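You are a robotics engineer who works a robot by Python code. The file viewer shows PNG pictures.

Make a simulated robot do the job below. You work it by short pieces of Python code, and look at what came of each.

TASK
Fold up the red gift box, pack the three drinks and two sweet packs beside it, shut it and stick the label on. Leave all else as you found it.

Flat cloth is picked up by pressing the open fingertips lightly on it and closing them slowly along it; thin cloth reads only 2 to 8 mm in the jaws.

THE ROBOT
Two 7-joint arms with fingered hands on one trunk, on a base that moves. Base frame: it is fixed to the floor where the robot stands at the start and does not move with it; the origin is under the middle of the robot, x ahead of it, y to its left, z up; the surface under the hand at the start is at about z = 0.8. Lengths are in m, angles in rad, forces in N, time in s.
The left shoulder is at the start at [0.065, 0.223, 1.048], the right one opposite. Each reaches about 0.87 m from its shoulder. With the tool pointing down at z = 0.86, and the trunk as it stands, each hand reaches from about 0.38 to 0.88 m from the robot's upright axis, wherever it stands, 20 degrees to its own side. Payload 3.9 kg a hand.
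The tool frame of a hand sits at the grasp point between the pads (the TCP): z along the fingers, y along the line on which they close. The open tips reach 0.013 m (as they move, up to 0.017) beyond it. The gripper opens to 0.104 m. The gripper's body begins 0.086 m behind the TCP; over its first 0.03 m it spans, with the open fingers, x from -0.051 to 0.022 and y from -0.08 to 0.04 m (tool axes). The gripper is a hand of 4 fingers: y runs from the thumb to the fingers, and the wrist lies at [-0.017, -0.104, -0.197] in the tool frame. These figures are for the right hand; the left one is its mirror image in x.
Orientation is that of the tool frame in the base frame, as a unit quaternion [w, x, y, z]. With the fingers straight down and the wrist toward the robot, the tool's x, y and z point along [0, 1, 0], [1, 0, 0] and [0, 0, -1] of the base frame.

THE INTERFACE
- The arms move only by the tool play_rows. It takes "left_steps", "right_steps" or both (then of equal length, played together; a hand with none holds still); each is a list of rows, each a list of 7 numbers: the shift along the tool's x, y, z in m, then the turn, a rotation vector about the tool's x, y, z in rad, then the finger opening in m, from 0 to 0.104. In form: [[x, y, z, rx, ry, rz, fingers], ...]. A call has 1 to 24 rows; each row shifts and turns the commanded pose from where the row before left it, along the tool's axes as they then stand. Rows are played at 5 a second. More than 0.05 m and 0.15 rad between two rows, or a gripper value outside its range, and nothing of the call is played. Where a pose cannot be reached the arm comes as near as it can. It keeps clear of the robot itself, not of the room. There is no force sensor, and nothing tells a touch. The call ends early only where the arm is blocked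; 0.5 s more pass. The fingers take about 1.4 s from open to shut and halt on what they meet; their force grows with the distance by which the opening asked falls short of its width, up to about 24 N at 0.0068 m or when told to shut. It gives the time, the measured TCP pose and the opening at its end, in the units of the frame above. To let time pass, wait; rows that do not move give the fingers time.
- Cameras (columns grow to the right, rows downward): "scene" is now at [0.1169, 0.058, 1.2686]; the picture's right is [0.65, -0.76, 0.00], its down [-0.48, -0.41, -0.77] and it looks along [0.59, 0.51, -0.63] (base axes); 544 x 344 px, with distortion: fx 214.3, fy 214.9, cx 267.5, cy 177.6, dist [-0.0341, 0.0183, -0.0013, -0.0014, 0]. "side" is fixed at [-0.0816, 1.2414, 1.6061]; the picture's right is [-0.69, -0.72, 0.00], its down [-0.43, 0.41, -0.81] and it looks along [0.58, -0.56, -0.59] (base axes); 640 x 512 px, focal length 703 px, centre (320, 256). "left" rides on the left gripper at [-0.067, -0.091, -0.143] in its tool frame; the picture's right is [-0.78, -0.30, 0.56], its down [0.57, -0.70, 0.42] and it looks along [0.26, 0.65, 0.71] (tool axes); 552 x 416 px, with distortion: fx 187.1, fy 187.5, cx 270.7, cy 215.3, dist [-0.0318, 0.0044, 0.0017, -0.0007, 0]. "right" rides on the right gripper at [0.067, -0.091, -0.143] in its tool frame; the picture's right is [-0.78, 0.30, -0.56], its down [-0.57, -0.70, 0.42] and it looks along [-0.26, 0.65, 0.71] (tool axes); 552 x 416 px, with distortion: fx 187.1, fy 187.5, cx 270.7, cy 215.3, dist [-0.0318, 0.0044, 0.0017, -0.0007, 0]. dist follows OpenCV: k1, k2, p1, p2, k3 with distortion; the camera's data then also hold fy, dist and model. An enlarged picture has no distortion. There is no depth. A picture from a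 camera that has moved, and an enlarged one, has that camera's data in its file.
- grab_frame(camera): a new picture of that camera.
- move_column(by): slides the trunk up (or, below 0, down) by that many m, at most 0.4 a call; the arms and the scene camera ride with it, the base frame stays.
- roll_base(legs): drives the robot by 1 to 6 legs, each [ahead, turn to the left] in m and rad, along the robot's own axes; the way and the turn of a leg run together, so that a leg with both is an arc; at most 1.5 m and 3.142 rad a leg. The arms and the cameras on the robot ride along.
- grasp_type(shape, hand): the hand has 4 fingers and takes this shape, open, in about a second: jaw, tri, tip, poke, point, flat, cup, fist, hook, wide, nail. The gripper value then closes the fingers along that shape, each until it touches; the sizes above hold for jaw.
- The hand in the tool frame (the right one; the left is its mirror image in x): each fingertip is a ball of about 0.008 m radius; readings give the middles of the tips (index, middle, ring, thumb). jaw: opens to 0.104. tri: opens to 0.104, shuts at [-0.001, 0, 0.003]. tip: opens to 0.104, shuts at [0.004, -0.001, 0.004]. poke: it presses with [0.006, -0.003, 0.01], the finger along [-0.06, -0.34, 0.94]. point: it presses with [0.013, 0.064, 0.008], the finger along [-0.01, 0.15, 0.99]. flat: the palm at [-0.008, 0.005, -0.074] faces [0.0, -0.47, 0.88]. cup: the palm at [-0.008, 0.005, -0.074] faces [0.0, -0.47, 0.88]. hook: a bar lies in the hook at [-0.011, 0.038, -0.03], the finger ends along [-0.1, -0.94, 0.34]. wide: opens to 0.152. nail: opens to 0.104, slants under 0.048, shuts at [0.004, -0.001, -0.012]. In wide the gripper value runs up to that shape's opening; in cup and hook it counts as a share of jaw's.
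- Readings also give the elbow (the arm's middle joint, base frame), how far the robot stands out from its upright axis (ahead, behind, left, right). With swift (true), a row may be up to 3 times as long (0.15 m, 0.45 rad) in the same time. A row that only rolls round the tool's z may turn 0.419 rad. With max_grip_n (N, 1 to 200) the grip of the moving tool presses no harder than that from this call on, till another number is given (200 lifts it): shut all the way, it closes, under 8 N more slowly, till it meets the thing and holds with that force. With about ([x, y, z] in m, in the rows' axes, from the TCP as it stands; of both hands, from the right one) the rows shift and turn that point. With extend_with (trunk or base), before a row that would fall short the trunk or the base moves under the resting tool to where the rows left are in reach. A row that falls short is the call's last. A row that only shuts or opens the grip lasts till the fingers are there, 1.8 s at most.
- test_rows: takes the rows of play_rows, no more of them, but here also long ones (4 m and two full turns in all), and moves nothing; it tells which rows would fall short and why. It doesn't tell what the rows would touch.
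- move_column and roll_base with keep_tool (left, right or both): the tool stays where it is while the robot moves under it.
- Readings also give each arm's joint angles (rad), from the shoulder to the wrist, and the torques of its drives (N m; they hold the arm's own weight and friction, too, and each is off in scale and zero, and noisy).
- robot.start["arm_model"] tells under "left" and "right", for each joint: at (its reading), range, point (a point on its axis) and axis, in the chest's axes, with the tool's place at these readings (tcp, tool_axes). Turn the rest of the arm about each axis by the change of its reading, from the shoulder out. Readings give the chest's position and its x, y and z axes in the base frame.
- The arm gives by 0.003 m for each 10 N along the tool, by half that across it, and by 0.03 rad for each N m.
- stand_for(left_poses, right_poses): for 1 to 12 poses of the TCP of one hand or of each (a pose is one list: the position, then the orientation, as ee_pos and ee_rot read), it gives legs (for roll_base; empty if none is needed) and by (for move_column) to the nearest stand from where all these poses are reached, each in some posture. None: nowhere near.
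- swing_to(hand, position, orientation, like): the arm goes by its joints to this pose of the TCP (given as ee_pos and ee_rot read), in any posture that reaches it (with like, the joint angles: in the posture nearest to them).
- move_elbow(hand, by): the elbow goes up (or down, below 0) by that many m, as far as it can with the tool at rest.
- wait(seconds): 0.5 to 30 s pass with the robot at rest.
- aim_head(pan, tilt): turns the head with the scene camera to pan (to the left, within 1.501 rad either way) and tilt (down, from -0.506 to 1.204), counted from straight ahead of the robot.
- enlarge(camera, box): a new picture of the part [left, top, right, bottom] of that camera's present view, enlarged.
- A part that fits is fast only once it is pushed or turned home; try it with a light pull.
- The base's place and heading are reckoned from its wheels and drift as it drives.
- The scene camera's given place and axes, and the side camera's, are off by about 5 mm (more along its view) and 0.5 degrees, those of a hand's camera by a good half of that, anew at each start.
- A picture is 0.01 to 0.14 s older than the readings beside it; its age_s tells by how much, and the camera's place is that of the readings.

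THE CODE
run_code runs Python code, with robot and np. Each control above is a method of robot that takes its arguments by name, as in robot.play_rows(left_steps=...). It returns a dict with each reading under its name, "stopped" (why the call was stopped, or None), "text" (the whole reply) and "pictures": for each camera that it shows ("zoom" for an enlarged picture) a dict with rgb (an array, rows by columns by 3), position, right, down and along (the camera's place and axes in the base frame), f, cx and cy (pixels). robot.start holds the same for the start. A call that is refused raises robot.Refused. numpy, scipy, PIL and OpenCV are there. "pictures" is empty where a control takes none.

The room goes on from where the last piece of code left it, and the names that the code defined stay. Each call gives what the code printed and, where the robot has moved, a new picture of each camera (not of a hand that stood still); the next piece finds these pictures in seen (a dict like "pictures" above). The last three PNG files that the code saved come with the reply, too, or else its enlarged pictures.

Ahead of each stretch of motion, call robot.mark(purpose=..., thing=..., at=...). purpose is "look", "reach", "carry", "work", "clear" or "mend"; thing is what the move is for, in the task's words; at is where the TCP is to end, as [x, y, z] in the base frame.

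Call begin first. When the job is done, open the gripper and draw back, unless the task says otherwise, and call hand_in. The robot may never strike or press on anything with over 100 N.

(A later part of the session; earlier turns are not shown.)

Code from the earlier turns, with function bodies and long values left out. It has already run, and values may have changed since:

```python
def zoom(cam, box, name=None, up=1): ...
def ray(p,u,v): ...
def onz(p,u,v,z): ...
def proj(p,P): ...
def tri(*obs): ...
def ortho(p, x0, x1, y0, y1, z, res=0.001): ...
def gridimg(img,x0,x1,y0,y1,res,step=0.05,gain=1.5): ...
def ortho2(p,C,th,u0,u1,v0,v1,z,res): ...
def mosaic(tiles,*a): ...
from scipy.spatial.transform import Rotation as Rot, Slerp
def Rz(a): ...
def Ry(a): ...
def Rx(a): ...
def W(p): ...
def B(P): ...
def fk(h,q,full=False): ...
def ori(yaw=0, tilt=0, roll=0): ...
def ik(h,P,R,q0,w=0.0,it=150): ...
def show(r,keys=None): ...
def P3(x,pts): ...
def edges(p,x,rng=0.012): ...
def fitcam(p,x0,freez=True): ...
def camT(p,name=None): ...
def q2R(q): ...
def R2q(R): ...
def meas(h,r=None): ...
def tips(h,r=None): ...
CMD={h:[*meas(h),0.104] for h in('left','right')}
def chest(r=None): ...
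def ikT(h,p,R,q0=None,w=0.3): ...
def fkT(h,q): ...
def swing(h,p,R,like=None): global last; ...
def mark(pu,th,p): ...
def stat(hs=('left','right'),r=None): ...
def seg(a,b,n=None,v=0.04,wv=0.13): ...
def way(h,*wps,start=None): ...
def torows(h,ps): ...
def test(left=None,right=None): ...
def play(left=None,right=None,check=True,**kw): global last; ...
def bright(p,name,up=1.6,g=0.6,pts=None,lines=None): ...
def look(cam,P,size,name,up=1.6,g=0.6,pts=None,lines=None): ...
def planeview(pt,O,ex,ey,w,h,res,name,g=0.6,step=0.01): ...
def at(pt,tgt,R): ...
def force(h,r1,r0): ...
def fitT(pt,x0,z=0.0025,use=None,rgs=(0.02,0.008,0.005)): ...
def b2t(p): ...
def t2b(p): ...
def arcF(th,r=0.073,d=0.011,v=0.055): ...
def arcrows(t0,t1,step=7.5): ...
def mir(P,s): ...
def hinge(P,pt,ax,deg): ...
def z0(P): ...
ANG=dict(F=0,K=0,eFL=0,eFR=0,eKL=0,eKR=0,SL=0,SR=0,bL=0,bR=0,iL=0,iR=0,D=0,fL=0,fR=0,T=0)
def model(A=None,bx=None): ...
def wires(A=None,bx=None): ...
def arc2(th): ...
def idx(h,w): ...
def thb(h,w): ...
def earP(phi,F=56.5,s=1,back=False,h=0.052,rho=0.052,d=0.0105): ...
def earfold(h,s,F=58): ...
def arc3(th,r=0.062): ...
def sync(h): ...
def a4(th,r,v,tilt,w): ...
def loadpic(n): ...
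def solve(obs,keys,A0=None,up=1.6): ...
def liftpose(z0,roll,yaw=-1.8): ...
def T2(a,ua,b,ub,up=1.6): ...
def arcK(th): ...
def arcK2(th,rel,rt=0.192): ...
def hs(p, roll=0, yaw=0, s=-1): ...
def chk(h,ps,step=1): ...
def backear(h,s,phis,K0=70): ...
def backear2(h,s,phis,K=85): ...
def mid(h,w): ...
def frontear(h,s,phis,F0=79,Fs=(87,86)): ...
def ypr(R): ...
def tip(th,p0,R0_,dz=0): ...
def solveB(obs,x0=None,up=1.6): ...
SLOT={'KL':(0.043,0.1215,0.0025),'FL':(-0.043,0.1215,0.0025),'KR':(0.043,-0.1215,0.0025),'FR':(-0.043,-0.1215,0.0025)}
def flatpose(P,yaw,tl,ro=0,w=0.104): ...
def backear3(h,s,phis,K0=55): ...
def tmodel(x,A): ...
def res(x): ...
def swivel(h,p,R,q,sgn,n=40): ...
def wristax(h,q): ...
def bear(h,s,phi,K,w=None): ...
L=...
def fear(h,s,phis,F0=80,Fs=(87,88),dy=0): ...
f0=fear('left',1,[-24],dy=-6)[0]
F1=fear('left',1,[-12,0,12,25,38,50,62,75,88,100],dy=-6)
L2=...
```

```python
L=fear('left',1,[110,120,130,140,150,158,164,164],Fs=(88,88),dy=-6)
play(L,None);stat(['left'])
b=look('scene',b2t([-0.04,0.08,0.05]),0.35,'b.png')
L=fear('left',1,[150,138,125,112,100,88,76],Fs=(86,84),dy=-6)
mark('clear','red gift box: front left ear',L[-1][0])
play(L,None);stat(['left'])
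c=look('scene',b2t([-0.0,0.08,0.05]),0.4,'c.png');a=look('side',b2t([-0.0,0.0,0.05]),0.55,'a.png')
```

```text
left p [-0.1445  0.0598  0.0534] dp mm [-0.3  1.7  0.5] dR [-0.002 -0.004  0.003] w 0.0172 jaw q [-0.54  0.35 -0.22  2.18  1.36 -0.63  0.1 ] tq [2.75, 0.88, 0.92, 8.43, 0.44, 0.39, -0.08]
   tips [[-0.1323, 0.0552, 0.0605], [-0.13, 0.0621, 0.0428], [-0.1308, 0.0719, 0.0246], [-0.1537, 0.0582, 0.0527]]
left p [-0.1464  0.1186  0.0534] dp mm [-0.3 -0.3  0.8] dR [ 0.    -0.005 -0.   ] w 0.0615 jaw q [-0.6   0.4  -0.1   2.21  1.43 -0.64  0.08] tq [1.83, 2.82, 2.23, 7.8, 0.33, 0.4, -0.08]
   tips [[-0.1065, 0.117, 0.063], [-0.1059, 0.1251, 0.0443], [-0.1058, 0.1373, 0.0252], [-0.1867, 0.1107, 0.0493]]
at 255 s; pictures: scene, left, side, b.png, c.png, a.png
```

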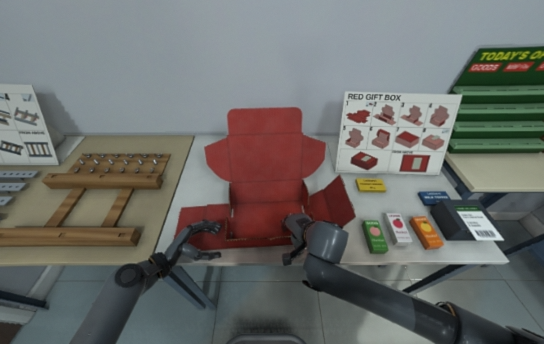

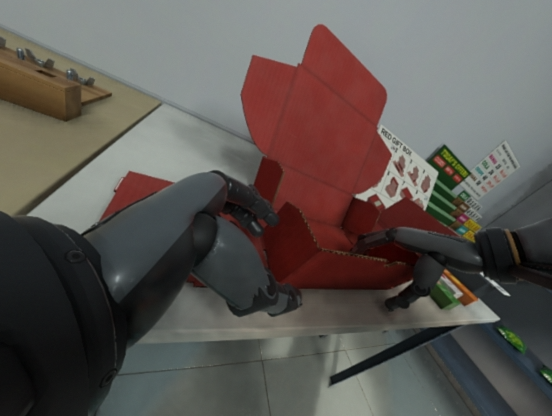

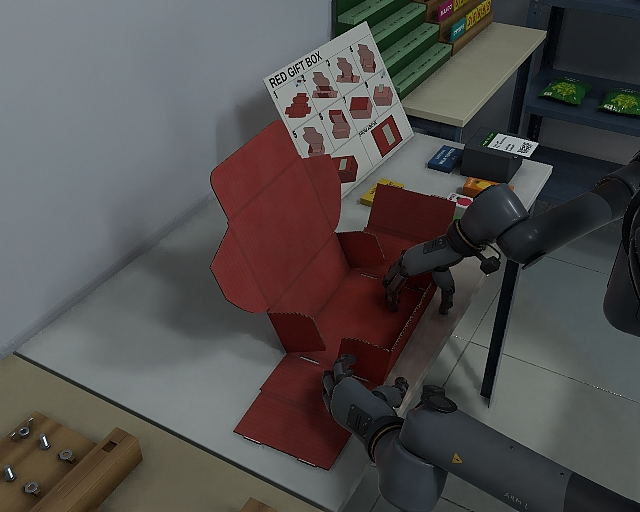

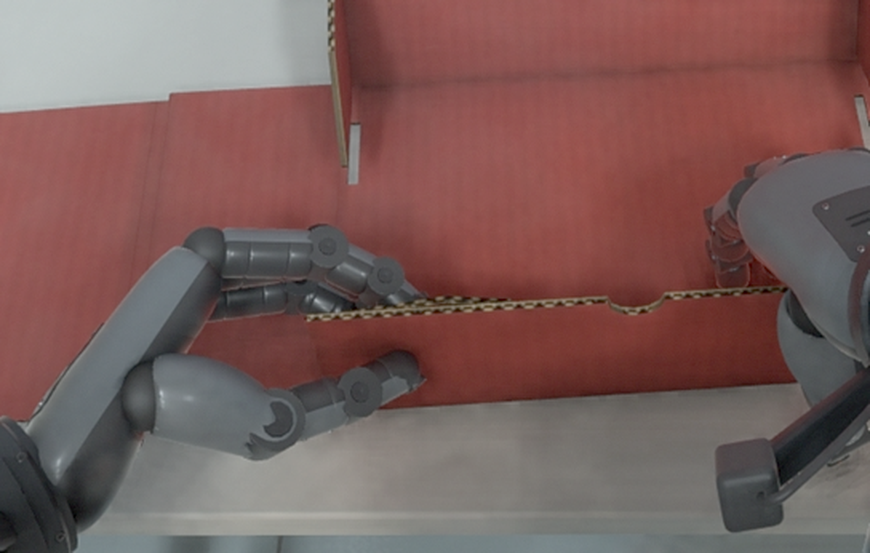

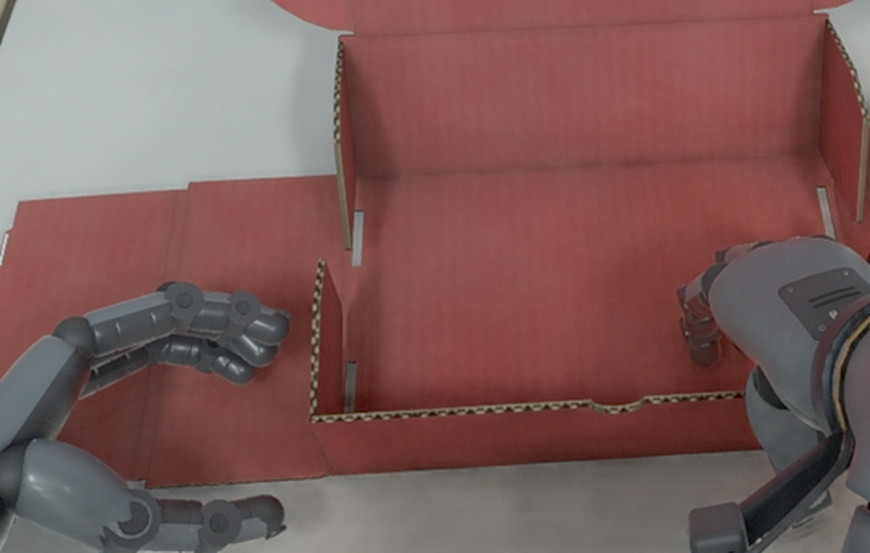

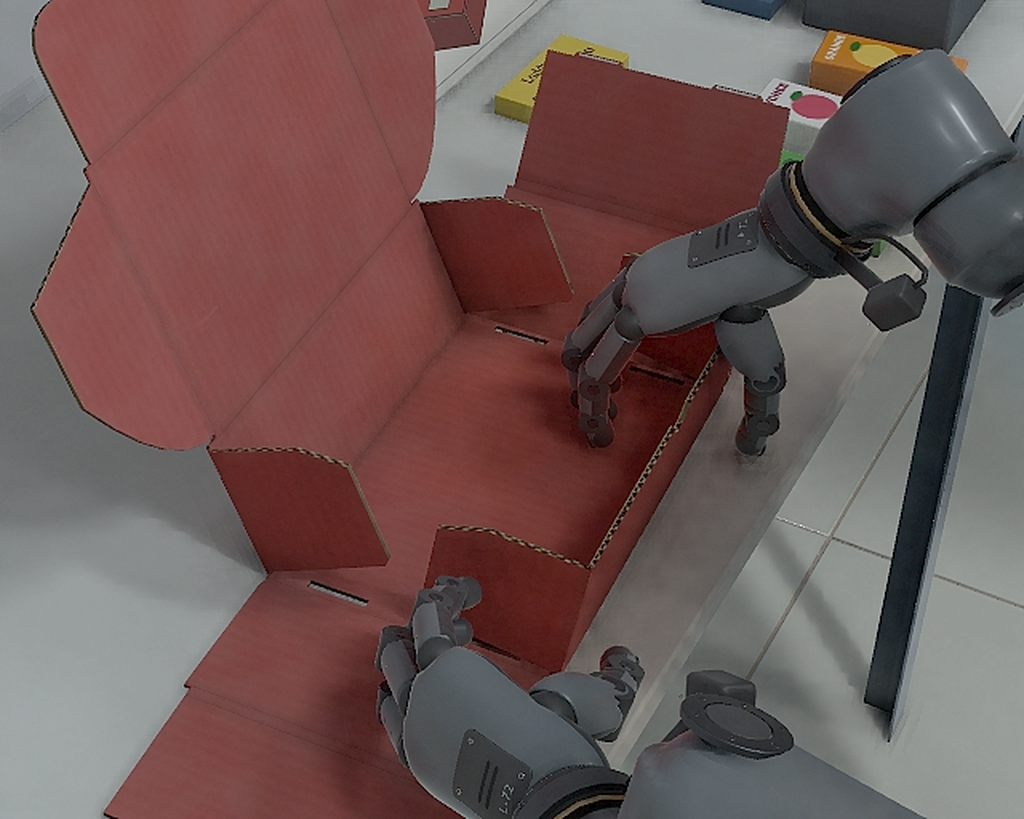

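```python
x,e=solveB([(a,SLOT['KL'],(338.5,593)),(a,SLOT['KR'],(521,335)),(a,SLOT['FR'],(658,375)),(a,(0.0815,0.1265,0.002),(268,574))]);print(x,e,np.degrees(x[2]))
BX=list(x);by=np.degrees(BX[2])
r1=solve([(a,'back',2,(421,203)),(a,'back',1,(210,449)),(a,'lid',1,(86,173)),(a,'earKL',4,(389,563)),(a,'earKL',3,(349,464)),(a,'earKR',3,(541,208))],['K','D','eKL','eKR'],{'K':65,'D':0,'eKL':90,'eKR':90});print(r1)
r2=solve([(a,'front',1,(591,567)),(a,'earFL',3,(439,527))],['F','eFL'],{'F':80,'eFL':90});print(r2)
ANG.update(r1[0]);ANG.update(r2[0])
def earhold(K,roll,w,dz=0,rho=0.06,h=0.048):
    k=np.radians(K);P=np.array([0.0815+h*np.cos(k)-rho*np.sin(k),0.125,0.001+h*np.sin(k)+rho*np.cos(k)+dz])
    R=ori(by-90,0,roll);return (at([0,0,0.003],b2t(P),R),R,w)
K0=ANG['K'];g0=earhold(K0,-8,0.045)
pl,Rl,_=CMD['left']
L=way('left',(pl+[0.01,0.035,0.03],hs(32,-4,0,1),0.06,2),(g0[0]+[-0.04,0.045,0.07],ori(by-62,8,-22),0.055,6),(g0[0]+[0.003,0.002,0.052],g0[1],0.048,4),g0+(2,))
chk('left',L,2);print(len(L));test(L)
```

```text
[-0.0601 -0.0288  0.0613] [-0.5 -1.1  1.1 -0.3 -0.7 -0.4  0.2  1.6] 3.5122312841519463
({'K': np.float64(66.7), 'D': np.float64(-1.1), 'eKL': np.float64(92.6), 'eKR': np.float64(87.5)}, array([-1.9, -3.6, -0.7, -2.2, -0.8, -5. ,  0.4, -2.8, -1.1,  2.3,  2.2,  1.5]))
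({'F': np.float64(81.0), 'eFL': np.float64(88.1)}, array([ 1.3, -2.4, -0.2, -0.1]))
[-0.141  0.136  0.068] 0.063 [-0.58  0.47 -0.07  2.25  1.36 -0.67  0.18] 0.0 elb [-0.61  0.32  0.2 ] wr [-0.268  0.307  0.137] ring [-0.102  0.156  0.041] th [-0.181  0.13   0.064]
[-0.124  0.152  0.092] 0.059 [-0.44  0.62 -0.01  2.25  1.39 -0.82  0.14] 0.0 elb [-0.57  0.36  0.2 ] wr [-0.222  0.331  0.184] ring [-0.081  0.168  0.071] th [-0.162  0.154  0.086]
[-0.099  0.149  0.112] 0.057 [-0.19  0.75 -0.04  2.16  1.52 -1.01 -0.06] 0.0 elb [-0.5   0.4   0.21] wr [-0.15   0.333  0.228] ring [-0.052  0.153  0.098] th [-0.133  0.164  0.103]
[-0.074  0.145  0.132] 0.056 [ 0.09  0.87 -0.16  2.04  1.61 -1.19 -0.25] 0.0 elb [-0.42  0.42  0.24] wr [-0.083  0.315  0.277] ring [-0.027  0.137  0.123] th [-0.099  0.171  0.123]
[-0.051  0.133  0.137] 0.053 [ 0.36  0.92 -0.35  1.93  1.65 -1.28 -0.44] 0.0 elb [-0.35  0.42  0.27] wr [-0.032  0.279  0.305] ring [-0.008  0.114  0.131] th [-0.066  0.165  0.131]
[-0.03   0.112  0.128] 0.05 [ 0.58  0.9  -0.55  1.83  1.65 -1.32 -0.62] 0.0 elb [-0.31  0.4   0.29] wr [0.004 0.232 0.313] ring [0.008 0.085 0.123] th [-0.036  0.145  0.124]
[-0.021  0.1    0.098] 0.046 [ 0.67  0.88 -0.71  1.74  1.63 -1.28 -0.74] 0.0 elb [-0.28  0.39  0.3 ] wr [0.017 0.207 0.29 ] ring [0.014 0.071 0.093] th [-0.023  0.132  0.095]
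[-0.022  0.099  0.072] 0.045 [ 0.66  0.86 -0.75  1.71  1.62 -1.24 -0.77] 0.0 elb [-0.29  0.39  0.29] wr [0.016 0.206 0.264] ring [0.012 0.07  0.067] th [-0.024  0.13   0.069]
14
left every row is in reach
left fingertips at the last pose, as now bent (base frame): [[0.515, 0.664, 0.87], [0.534, 0.671, 0.867], [0.555, 0.679, 0.868], [0.496, 0.743, 0.869]]
at 255 s; pictures: scene, side
```

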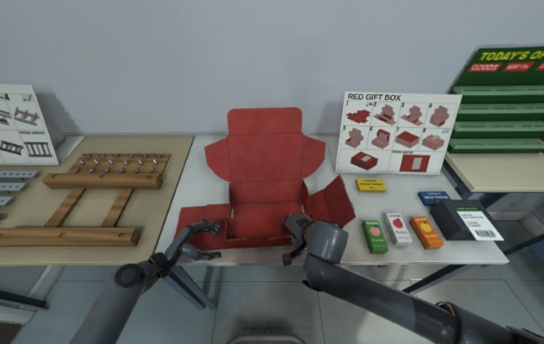

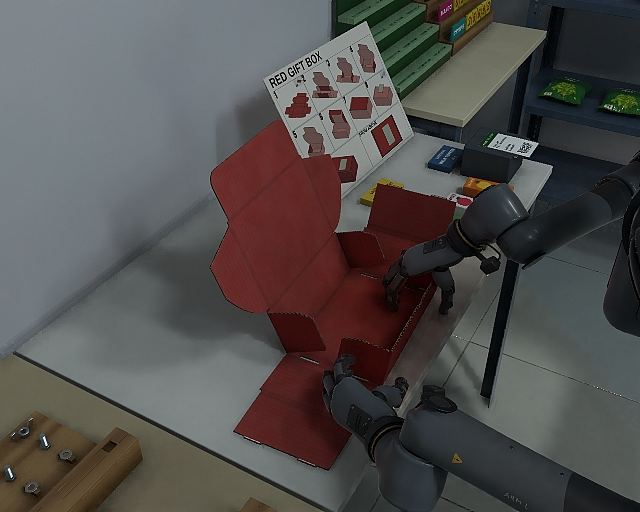

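```python
mark('reach','red gift box: back left ear, to hold the back wall upright',g0[0])
L+=[(g0[0],g0[1],w) for w in (0.03,0.015,0.0,0.0)]
play(L,None,max_grip_n=200);stat(['left'])
L=[earhold(K,ro,0.0) for K,ro in ((72,-5),(78,-1),(84,3),(89,6))]+[earhold(90,6,0.0,-0.004),earhold(90,6,0.0,-0.009)]
mark('work','red gift box: hold the back wall upright',L[-1][0])
play(L,None);stat()
a=look('side',b2t([-0.0,0.0,0.08]),0.55,'a.png');c=look('right',b2t([0.04,0.1,0.04]),0.3,'c.png')
```

```text
Traceback (most recent call last):
  File "code107", line 3, in <module>
    play(L,None,max_grip_n=200);stat(['left'])
    ~~~~^^^^^^^^^^^^^^^^^^^^^^^
  File "code20", line 12, in play
    r=robot.play_rows(**a,**kw);last=r;LOG.append(r)
Refused: row 3 steps farther than a row can; nothing moved
at 255 s; pictures: scene, side
```

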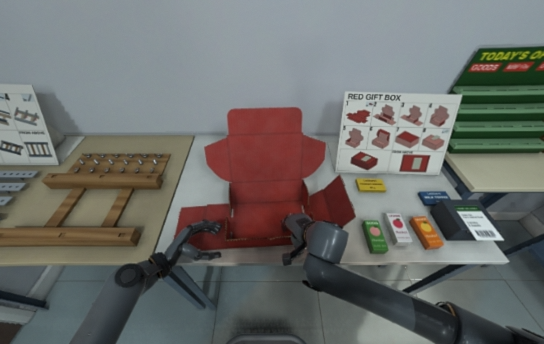

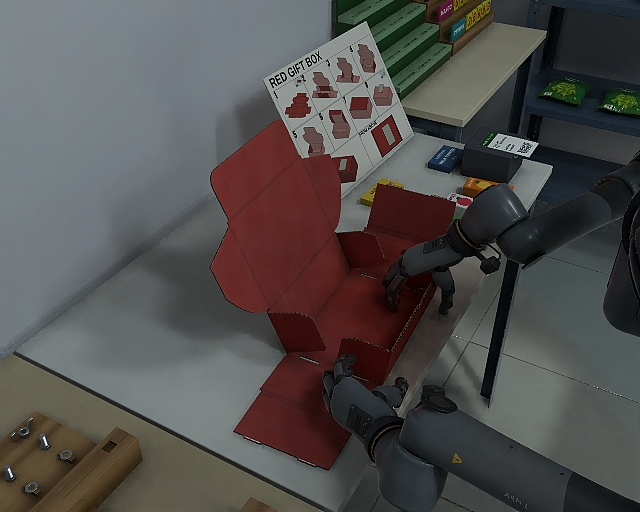

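```python
def seg(a,b,n=None,v=0.04,wv=0.13):
    p0,Ra,w0=a;p1,Rb,w1=b;p0=np.array(p0,float);p1=np.array(p1,float)
    rv=Rot.from_matrix(Ra.T@Rb).as_rotvec();d=np.linalg.norm(p1-p0);an=np.linalg.norm(rv)
    n=max(n,int(np.ceil(max(d/0.048,an/0.145)))) if n else max(1,int(np.ceil(max(d/v,an/wv))))
    return [(p0+(p1-p0)*k/n,Ra@Rot.from_rotvec(rv*k/n).as_matrix(),w0+(w1-w0)*k/n) for k in range(1,n+1)]
L=way('left',(pl+[0.01,0.035,0.03],hs(32,-4,0,1),0.06,2),(g0[0]+[-0.04,0.045,0.07],ori(by-62,8,-22),0.055,6),(g0[0]+[0.003,0.002,0.052],g0[1],0.048,4),g0+(2,))
mark('reach','red gift box: back left ear, to hold the back wall upright',g0[0])
L+=[(g0[0],g0[1],w) for w in (0.03,0.015,0.0,0.0)]
play(L,None,max_grip_n=200);stat(['left'])
L=[earhold(K,ro,0.0) for K,ro in ((72,-5),(78,-1),(84,3),(89,6))]+[earhold(90,6,0.0,-0.004),earhold(90,6,0.0,-0.009)]
mark('work','red gift box: hold the back wall upright',L[-1][0])
play(L,None);stat()
a=look('side',b2t([-0.0,0.0,0.08]),0.55,'a.png');c=look('right',b2t([0.04,0.1,0.04]),0.3,'c.png')
```

```text
left p [-0.0221  0.0975  0.0706] dp mm [-0.1 -1.3 -1.2] dR [-0.004 -0.003 -0.004] w 0.0 jaw q [ 0.52  0.69 -0.53  1.7   1.44 -1.42 -0.79] tq [14.74, 4.79, 7.18, 5.14, -0.1, 0.0, 0.13]
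   tips [[-0.0292, 0.0911, 0.0681], [-0.0114, 0.0925, 0.065], [0.0073, 0.0929, 0.0661], [-0.0231, 0.1054, 0.0683]]
left p [-0.0488  0.094   0.0481] dp mm [-2.2 -3.2  5.1] dR [-0.001 -0.009 -0.006] w 0.0 jaw q [ 0.31  0.76 -0.55  1.97  1.2  -1.2  -0.82] tq [9.09, 5.78, 5.52, 3.42, -0.73, 0.04, 0.13]
   tips [[-0.0547, 0.0879, 0.0426], [-0.0374, 0.0894, 0.0464], [-0.0186, 0.0891, 0.0521], [-0.0492, 0.102, 0.0458]]
right p [-0.1271 -0.1017  0.0155] dp mm [ 1.4  2.3 12.5] dR [ 0.009 -0.046  0.002] w 0.0667 jaw q [ 0.11  0.78 -0.98  2.21 -0.   -1.16  0.93] tq [0.08, 4.05, -0.23, -0.86, 2.01, -0.66, -0.19]
   tips [[-0.091, -0.0785, 0.0112], [-0.0833, -0.0989, 0.0109], [-0.0781, -0.1207, 0.0155], [-0.167, -0.1148, 0.0126]]
at 263 s; pictures: scene, left, side, a.png, c.png
```

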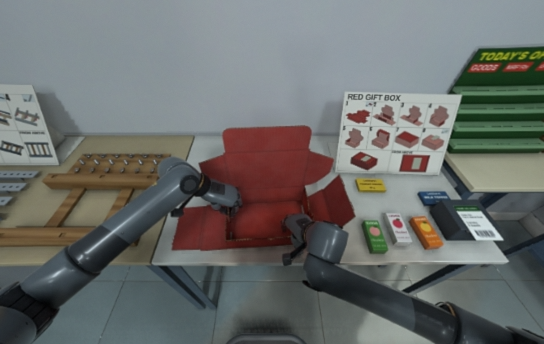

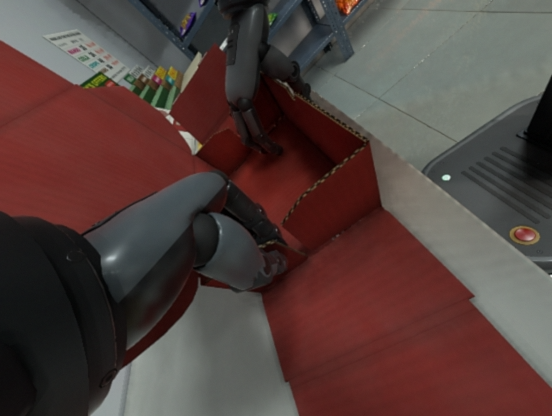

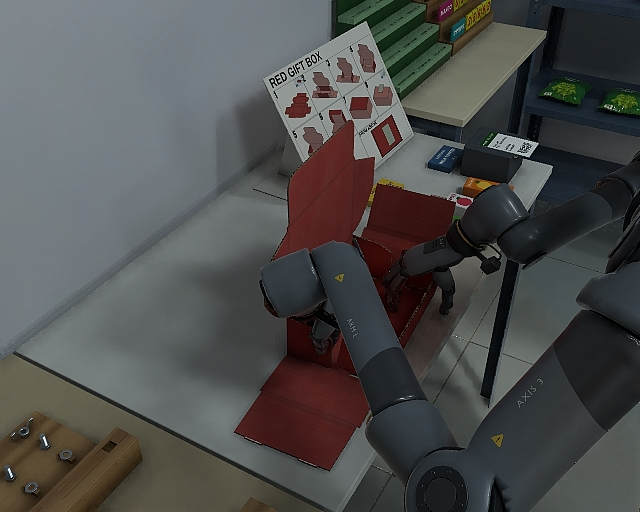

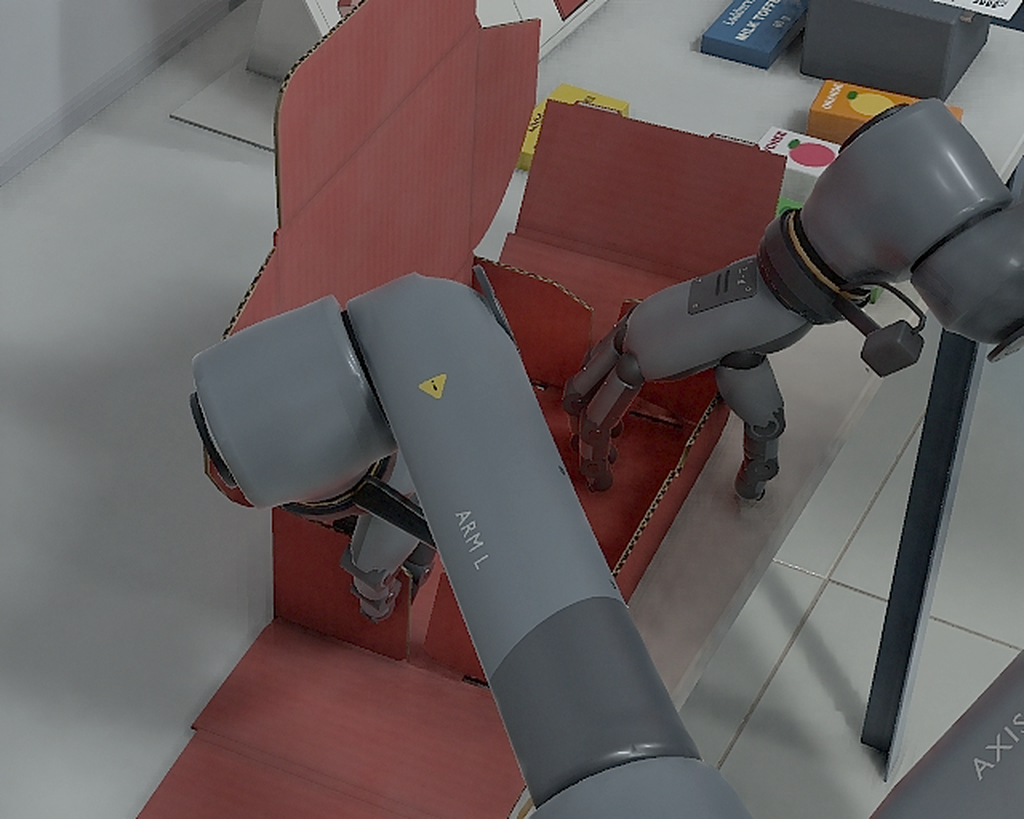

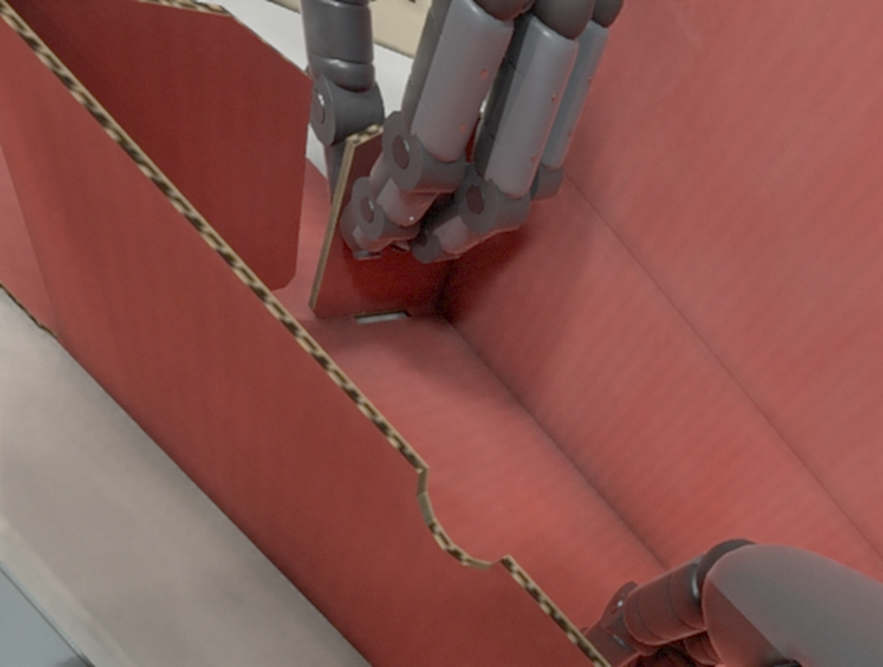

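```python
ANG.update(K=91)
def PQ(h,P,Q,u=-0.012,yaw=90):
    # fingertip P and thumb Q as (y outward, z) in the box frame
    s=-1 if h=='right' else 1
    d=np.array(Q)-np.array(P);w=np.linalg.norm(d)-0.0168;tl=np.degrees(np.arctan2(-d[1],d[0]))
    R=ori(by-s*yaw,tl,0);M=(np.array(P)+np.array(Q))/2
    return (at([0,0,0.003],b2t([u,s*M[0],M[1]]),R),R,w)
RO=[((0.235,0.116),(0.292,0.068)),((0.208,0.128),(0.266,0.078)),((0.181,0.139),(0.24,0.086)),((0.158,0.145),(0.22,0.088)),((0.137,0.147),(0.2,0.088)),((0.114,0.146),(0.182,0.084)),((0.096,0.14),(0.166,0.077)),((0.081,0.126),(0.15,0.068)),((0.074,0.110),(0.141,0.061)),((0.071,0.093),(0.1385,0.056)),((0.073,0.076),(0.1385,0.052)),((0.079,0.061),(0.1385,0.048)),((0.088,0.049),(0.1385,0.043)),((0.099,0.041),(0.1385,0.04)),((0.1115,0.037),(0.1385,0.037))]
roll=[PQ('right',*x) for x in RO]
print([ (round(x[2],3),ypr(x[1])[1]) for x in roll])
pr,Rr,_=CMD['right']
Rw=way('right',(b2t([-0.072,-0.07,0.055]),ori(by+15,-7,0),0.072,2),(b2t([-0.07,-0.072,0.108]),ori(by+20,-11,0),0.075,2),(b2t([-0.045,-0.12,0.16]),ori(by+48,-3,0),0.07),(b2t([-0.025,-0.215,0.19]),ori(by+72,14,0),0.06),(roll[0][0]+[-0.005,-0.025,0.055],ori(by+86,30,0),0.058),roll[0])
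def env(h,p,R):
    s=1 if h=='right' else -1
    C=np.array([[s*x,y,z] for x in(-0.051,0.025) for y,z in((-0.06,0.012),(0.06,0.012),(0.07,-0.05),(0.04,-0.1),(-0.08,-0.1))]+[[s*0.085,-0.091,-0.143]])
    Q=np.array([t2b(p+R@c) for c in C]);wv=t2b(p+R@[-s*0.017,-0.104,-0.197]);return np.round([Q[:,0].max(),Q[:,2].min()],3),np.round(wv,3)
for p,R,w in Rw+roll[1::2]:print(np.round(t2b(p),3),*env('right',p,R))
chk('right',Rw+roll[1:],2);test(None,Rw)
```

```text
[(np.float64(0.058), np.float64(40.1)), (np.float64(0.06), np.float64(40.8)), (np.float64(0.063), np.float64(41.9)), (np.float64(0.067), np.float64(42.6)), (np.float64(0.07), np.float64(43.1)), (np.float64(0.075), np.float64(42.4)), (np.float64(0.077), np.float64(42.0)), (np.float64(0.073), np.float64(40.0)), (np.float64(0.066), np.float64(36.2)), (np.float64(0.06), np.float64(28.7)), (np.float64(0.053), np.float64(20.1)), (np.float64(0.044), np.float64(12.3)), (np.float64(0.034), np.float64(6.8)), (np.float64(0.023), np.float64(1.5)), (np.float64(0.01), np.float64(-0.0))]
[-0.072 -0.07   0.029] [0.012 0.012] [-0.152 -0.109  0.234]
[-0.072 -0.07   0.055] [0.014 0.036] [-0.144 -0.107  0.263]
[-0.071 -0.071  0.082] [0.018 0.06 ] [-0.135 -0.109  0.292]
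[-0.07  -0.072  0.108] [0.021 0.085] [-0.125 -0.11   0.321]
[-0.064 -0.084  0.121] [0.028 0.099] [-0.119 -0.133  0.332]
[-0.058 -0.096  0.134] [0.034 0.114] [-0.113 -0.156  0.342]
[-0.051 -0.108  0.147] [0.038 0.13 ] [-0.105 -0.179  0.352]
[-0.045 -0.12   0.16 ] [0.041 0.145] [-0.095 -0.201  0.362]
[-0.04  -0.144  0.168] [0.042 0.154] [-0.088 -0.243  0.362]
[-0.035 -0.168  0.175] [0.042 0.157] [-0.079 -0.283  0.361]
[-0.03  -0.191  0.182] [0.042 0.16 ] [-0.068 -0.323  0.359]
[-0.025 -0.215  0.19 ] [0.042 0.164] [-0.055 -0.362  0.356]
[-0.023 -0.24   0.176] [0.041 0.145] [-0.043 -0.403  0.328]
[-0.021 -0.265  0.163] [0.039 0.127] [-0.029 -0.442  0.298]
[-0.019 -0.29   0.149] [0.036 0.109] [-0.015 -0.479  0.268]
[-0.015 -0.278  0.122] [0.038 0.077] [-0.005 -0.477  0.223]
[-0.012 -0.265  0.094] [0.039 0.046] [ 0.005 -0.472  0.178]
[-0.012 -0.239  0.105] [0.039 0.057] [ 0.005 -0.446  0.187]
[-0.012 -0.191  0.119] [0.039 0.069] [ 0.005 -0.401  0.193]
[-0.012 -0.15   0.117] [0.039 0.068] [ 0.005 -0.36   0.193]
[-0.012 -0.117  0.099] [0.039 0.052] [ 0.005 -0.324  0.183]
[-0.012 -0.106  0.077] [0.039 0.038] [ 0.005 -0.292  0.2  ]
[-0.012 -0.109  0.057] [0.039 0.033] [ 0.005 -0.253  0.228]
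[-0.012 -0.119  0.043] [0.039 0.03 ] [ 0.005 -0.228  0.238]
[-0.128 -0.104  0.029] 0.069 [ 0.17  0.78 -0.96  2.24  0.14 -1.27  0.89] 0.0 elb [-0.41 -0.43  0.21] wr [-0.205 -0.147  0.234] ring [-0.078 -0.122  0.025] th [-0.169 -0.117  0.03 ]
[-0.127 -0.104  0.082] 0.073 [ 0.29  0.81 -0.89  2.35  0.36 -1.44  0.85] 0.0 elb [-0.37 -0.43  0.23] wr [-0.188 -0.146  0.292] ring [-0.074 -0.119  0.075] th [-0.169 -0.12   0.086]
[-0.119 -0.117  0.121] 0.074 [ 0.38  0.95 -0.81  2.41  0.62 -1.38  0.72] 0.0 elb [-0.36 -0.46  0.27] wr [-0.172 -0.169  0.331] ring [-0.064 -0.122  0.114] th [-0.158 -0.14   0.126]
[-0.105 -0.14   0.147] 0.071 [ 0.37  1.11 -0.67  2.43  0.88 -1.19  0.42] 0.0 elb [-0.37 -0.49  0.31] wr [-0.154 -0.214  0.352] ring [-0.051 -0.133  0.143] th [-0.136 -0.171  0.148]
[-0.091 -0.175  0.168] 0.068 [ 0.28  1.27 -0.46  2.39  1.27 -0.99 -0.01] 0.0 elb [-0.39 -0.51  0.34] wr [-0.133 -0.277  0.362] ring [-0.041 -0.157  0.168] th [-0.114 -0.211  0.164]
[-0.078 -0.222  0.182] 0.062 [ 0.14  1.31 -0.2   2.23  1.76 -0.97 -0.59] 0.0 elb [-0.42 -0.52  0.35] wr [-0.108 -0.356  0.358] ring [-0.034 -0.197  0.189] th [-0.092 -0.258  0.173]
[-0.068 -0.27   0.176] 0.059 [ 0.1   1.11 -0.03  1.96  2.   -1.26 -1.03] 0.0 elb [-0.42 -0.5   0.3 ] wr [-0.078 -0.434  0.327] ring [-0.03  -0.24   0.189] th [-0.074 -0.305  0.161]
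[-0.061 -0.319  0.149] 0.058 [ 0.19  0.96  0.01  1.58  2.13 -1.59 -1.36] 0.0 elb [-0.4  -0.48  0.27] wr [-0.046 -0.508  0.267] ring [-0.028 -0.288  0.168] th [-0.061 -0.351  0.128]
[-0.056 -0.294  0.094] 0.058 [ 0.28  0.8  -0.07  1.31  2.15 -1.69 -1.55] 0.0 elb [-0.37 -0.45  0.24] wr [-0.026 -0.5    0.177] ring [-0.025 -0.264  0.118] th [-0.054 -0.322  0.068]
[-0.059 -0.242  0.115] 0.063 [ 0.23  0.75 -0.06  1.49  2.13 -1.6  -1.44] 0.0 elb [-0.38 -0.44  0.23] wr [-0.029 -0.449  0.191] ring [-0.028 -0.21   0.141] th [-0.057 -0.27   0.086]
[-0.062 -0.2    0.12 ] 0.07 [ 0.21  0.68 -0.07  1.59  2.09 -1.54 -1.39] 0.0 elb [-0.38 -0.42  0.21] wr [-0.032 -0.409  0.192] ring [-0.031 -0.167  0.149] th [-0.06  -0.23   0.088]
[-0.064 -0.162  0.111] 0.077 [ 0.2   0.63 -0.12  1.65  2.01 -1.47 -1.35] 0.0 elb [-0.38 -0.41  0.2 ] wr [-0.034 -0.37   0.187] ring [-0.033 -0.126  0.142] th [-0.062 -0.196  0.077]
[-0.065 -0.139  0.088] 0.066 [ 0.21  0.63 -0.21  1.7   1.9  -1.39 -1.32] 0.0 elb [-0.38 -0.41  0.2 ] wr [-0.036 -0.338  0.185] ring [-0.034 -0.103  0.112] th [-0.063 -0.171  0.061]
[-0.066 -0.136  0.067] 0.053 [ 0.28  0.74 -0.38  1.82  1.69 -1.28 -1.15] 0.0 elb [-0.37 -0.43  0.22] wr [-0.039 -0.301  0.215] ring [-0.035 -0.102  0.079] th [-0.064 -0.169  0.052]
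[-0.065 -0.143  0.049] 0.034 [ 0.37  0.83 -0.56  1.88  1.53 -1.23 -0.99] 0.0 elb [-0.35 -0.44  0.25] wr [-0.041 -0.269  0.232] ring [-0.034 -0.116  0.052] th [-0.064 -0.168  0.043]
[-0.064 -0.154  0.04 ] 0.01 [ 0.44  0.89 -0.68  1.9   1.47 -1.2  -0.92] 0.0 elb [-0.34 -0.45  0.27] wr [-0.041 -0.258  0.237] ring [-0.032 -0.139  0.04 ] th [-0.064 -0.168  0.038]
right every row is in reach
right fingertips at the last pose, as now bent (base frame): [[0.57, 0.348, 0.917], [0.591, 0.356, 0.918], [0.613, 0.361, 0.92], [0.603, 0.291, 0.865]]
at 263 s; pictures: scene, side
```

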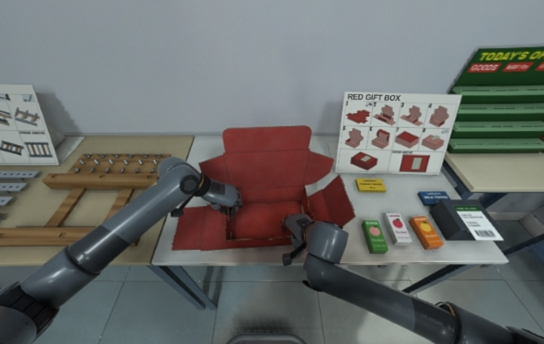

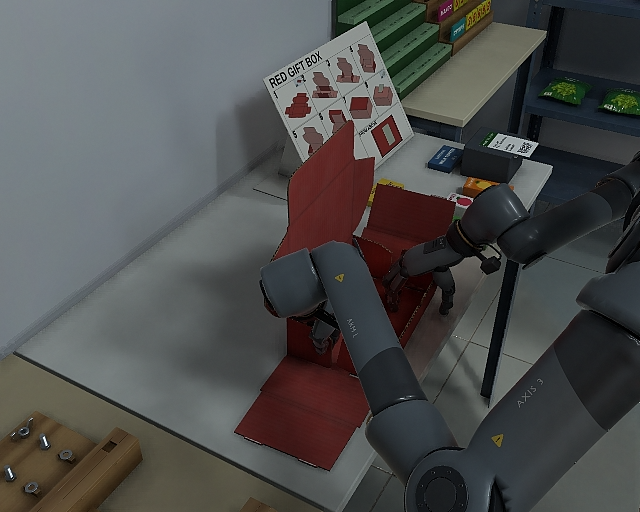

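```python
mark('reach','red gift box: right side panel',roll[0][0])
play(None,Rw)
mark('work','red gift box: roll the right wall over the ears',roll[8][0])
play(None,roll[1:9],max_grip_n=200);stat()
a=look('side',b2t([0.0,-0.1,0.06]),0.35,'a.png');b=look('scene',b2t([-0.02,-0.11,0.07]),0.35,'b.png');c=look('left',b2t([0.0,-0.12,0.05]),0.25,'c.png')
```

```text
left p [-0.0409  0.101   0.0537] dp mm [ 5.7  3.7 10.7] dR [ 0.003 -0.014  0.01 ] w 0.0 jaw q [ 0.31  0.77 -0.54  1.97  1.21 -1.2  -0.82] tq [4.0, -1.07, -4.19, 5.53, 2.6, 0.0, 0.16]
   tips [[-0.0473, 0.0961, 0.0502], [-0.0308, 0.1037, 0.0549], [-0.0111, 0.0985, 0.0579], [-0.0444, 0.1129, 0.0503]]
right p [-0.0651 -0.146   0.0909] dp mm [ 0.3 -7.4  3. ] dR [ 0.029 -0.01  -0.01 ] w 0.059 jaw q [ 0.21  0.68 -0.22  1.7   1.97 -1.36 -1.36] tq [13.59, -2.38, 0.01, 9.46, 2.16, 1.45, 0.15]
   tips [[-0.077, -0.1169, 0.1085], [-0.0565, -0.1168, 0.1078], [-0.0341, -0.1146, 0.1146], [-0.063, -0.1743, 0.0644]]
at 270 s; pictures: scene, right, left, side, a.png, b.png, c.png
```

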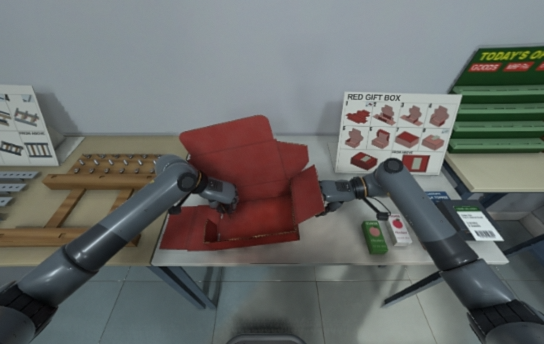

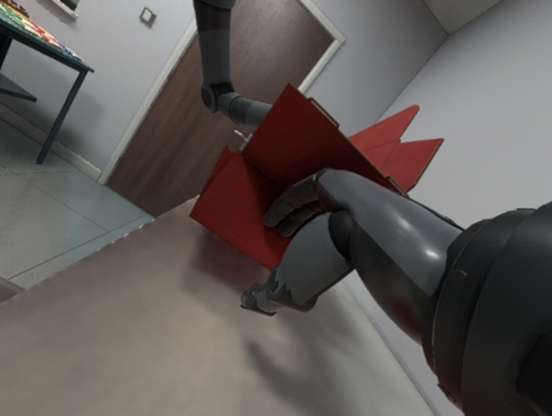

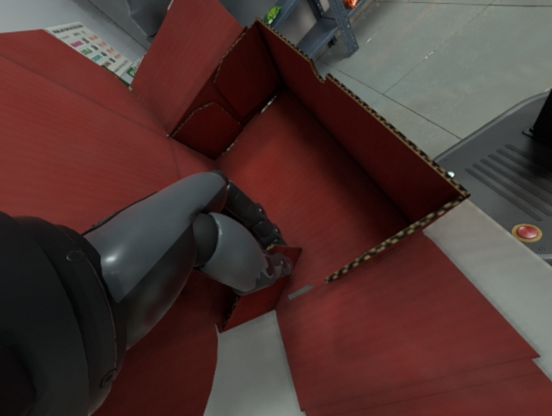

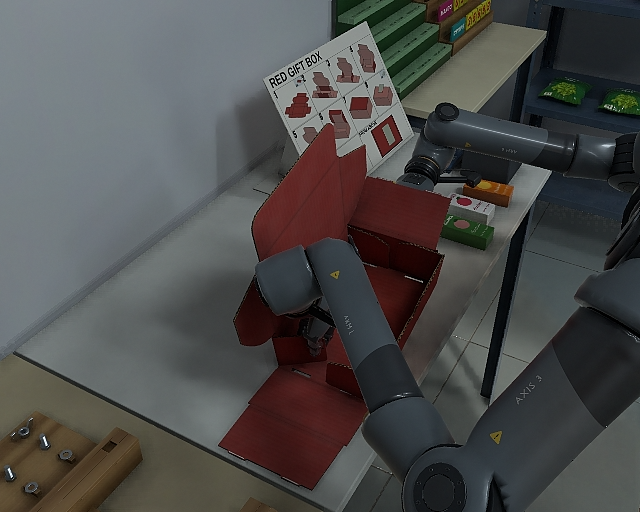

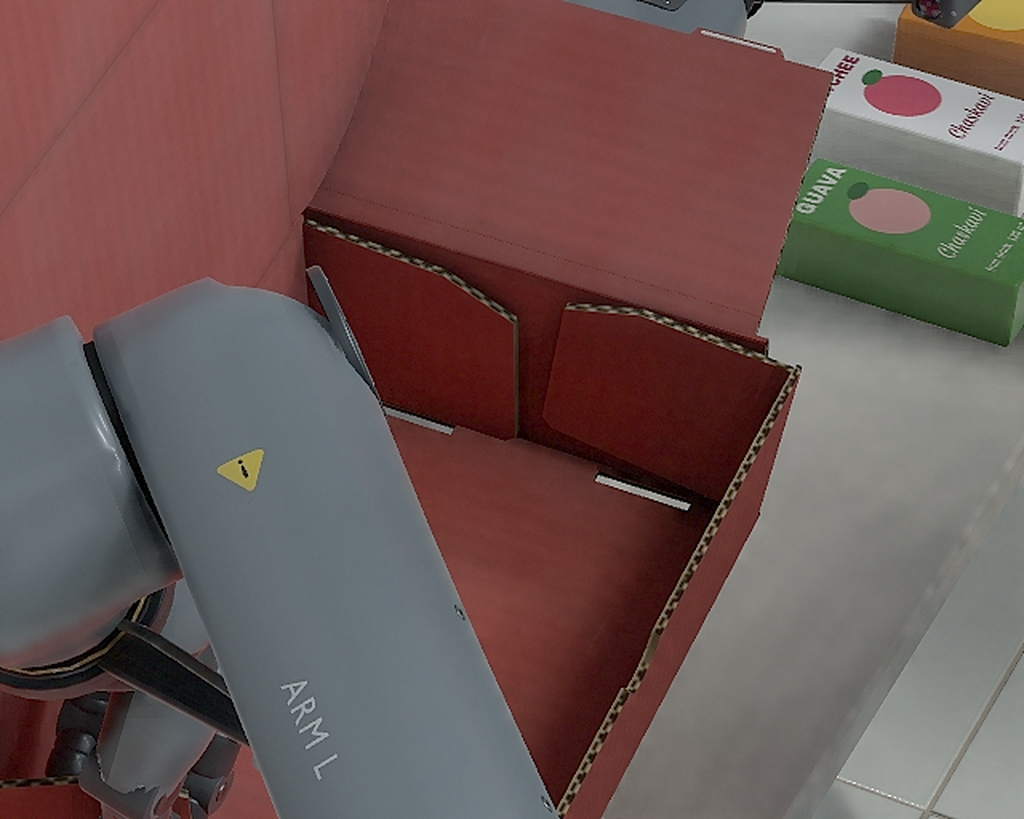

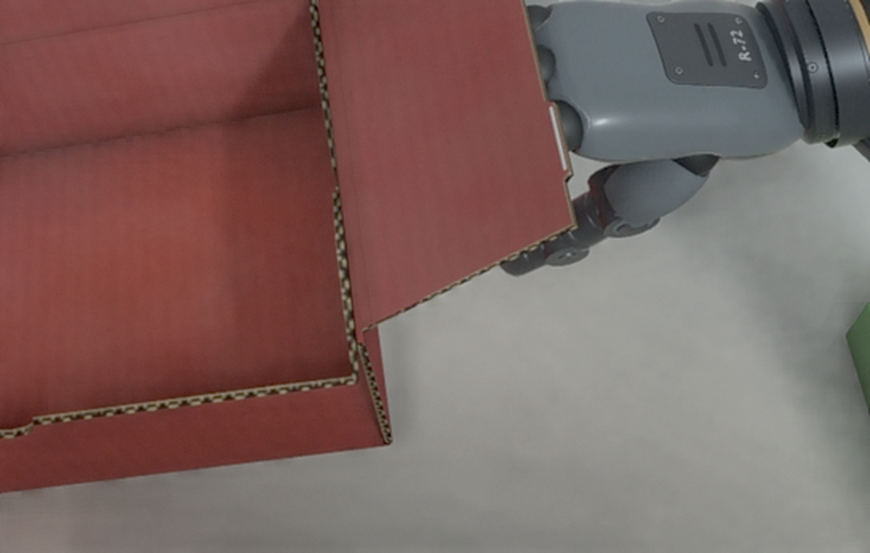

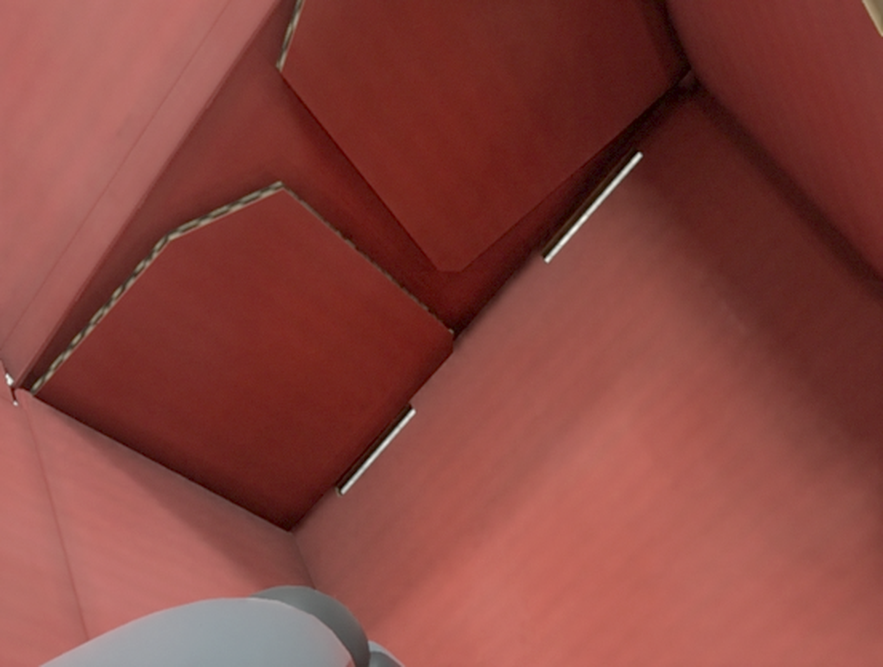

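```python
pr,Rr,wr=CMD['right']
Rw=way('right',(b2t([-0.012,-0.14,0.088]),None,None,2),(b2t([-0.012,-0.19,0.085]),None,0.06,2),(b2t([-0.012,-0.245,0.078]),None,0.058,2))
mark('mend','red gift box: back off from the right side panel',Rw[-1][0])
play(None,Rw);stat()
a=look('side',b2t([0.0,0.0,0.08]),0.62,'a.png');b=look('scene',b2t([0.0,0.0,0.07]),0.6,'b.png')
```

```text
left p [-0.0452  0.0964  0.046 ] dp mm [ 1.4 -0.9  3. ] dR [ 0.001 -0.003 -0.002] w 0.0 jaw q [ 0.31  0.76 -0.55  1.97  1.2  -1.2  -0.82] tq [9.9, 4.69, 4.79, 3.94, -0.41, 0.36, -0.07]
   tips [[-0.0517, 0.0898, 0.0405], [-0.0346, 0.0954, 0.045], [-0.0154, 0.0936, 0.0499], [-0.0485, 0.1051, 0.0436]]
right p [-0.0547 -0.2736  0.0787] dp mm [2.4 0.5 0.7] dR [ 0.005 -0.002 -0.002] w 0.0526 jaw q [ 0.25  0.79 -0.1   1.41  2.08 -1.62 -1.53] tq [12.16, 10.11, 6.06, 5.52, 0.85, 0.04, -0.02]
   tips [[-0.0664, -0.2432, 0.0965], [-0.0465, -0.2419, 0.0973], [-0.0242, -0.2418, 0.0994], [-0.0527, -0.2989, 0.0562]]
at 272 s; pictures: scene, right, left, side, a.png, b.png
```

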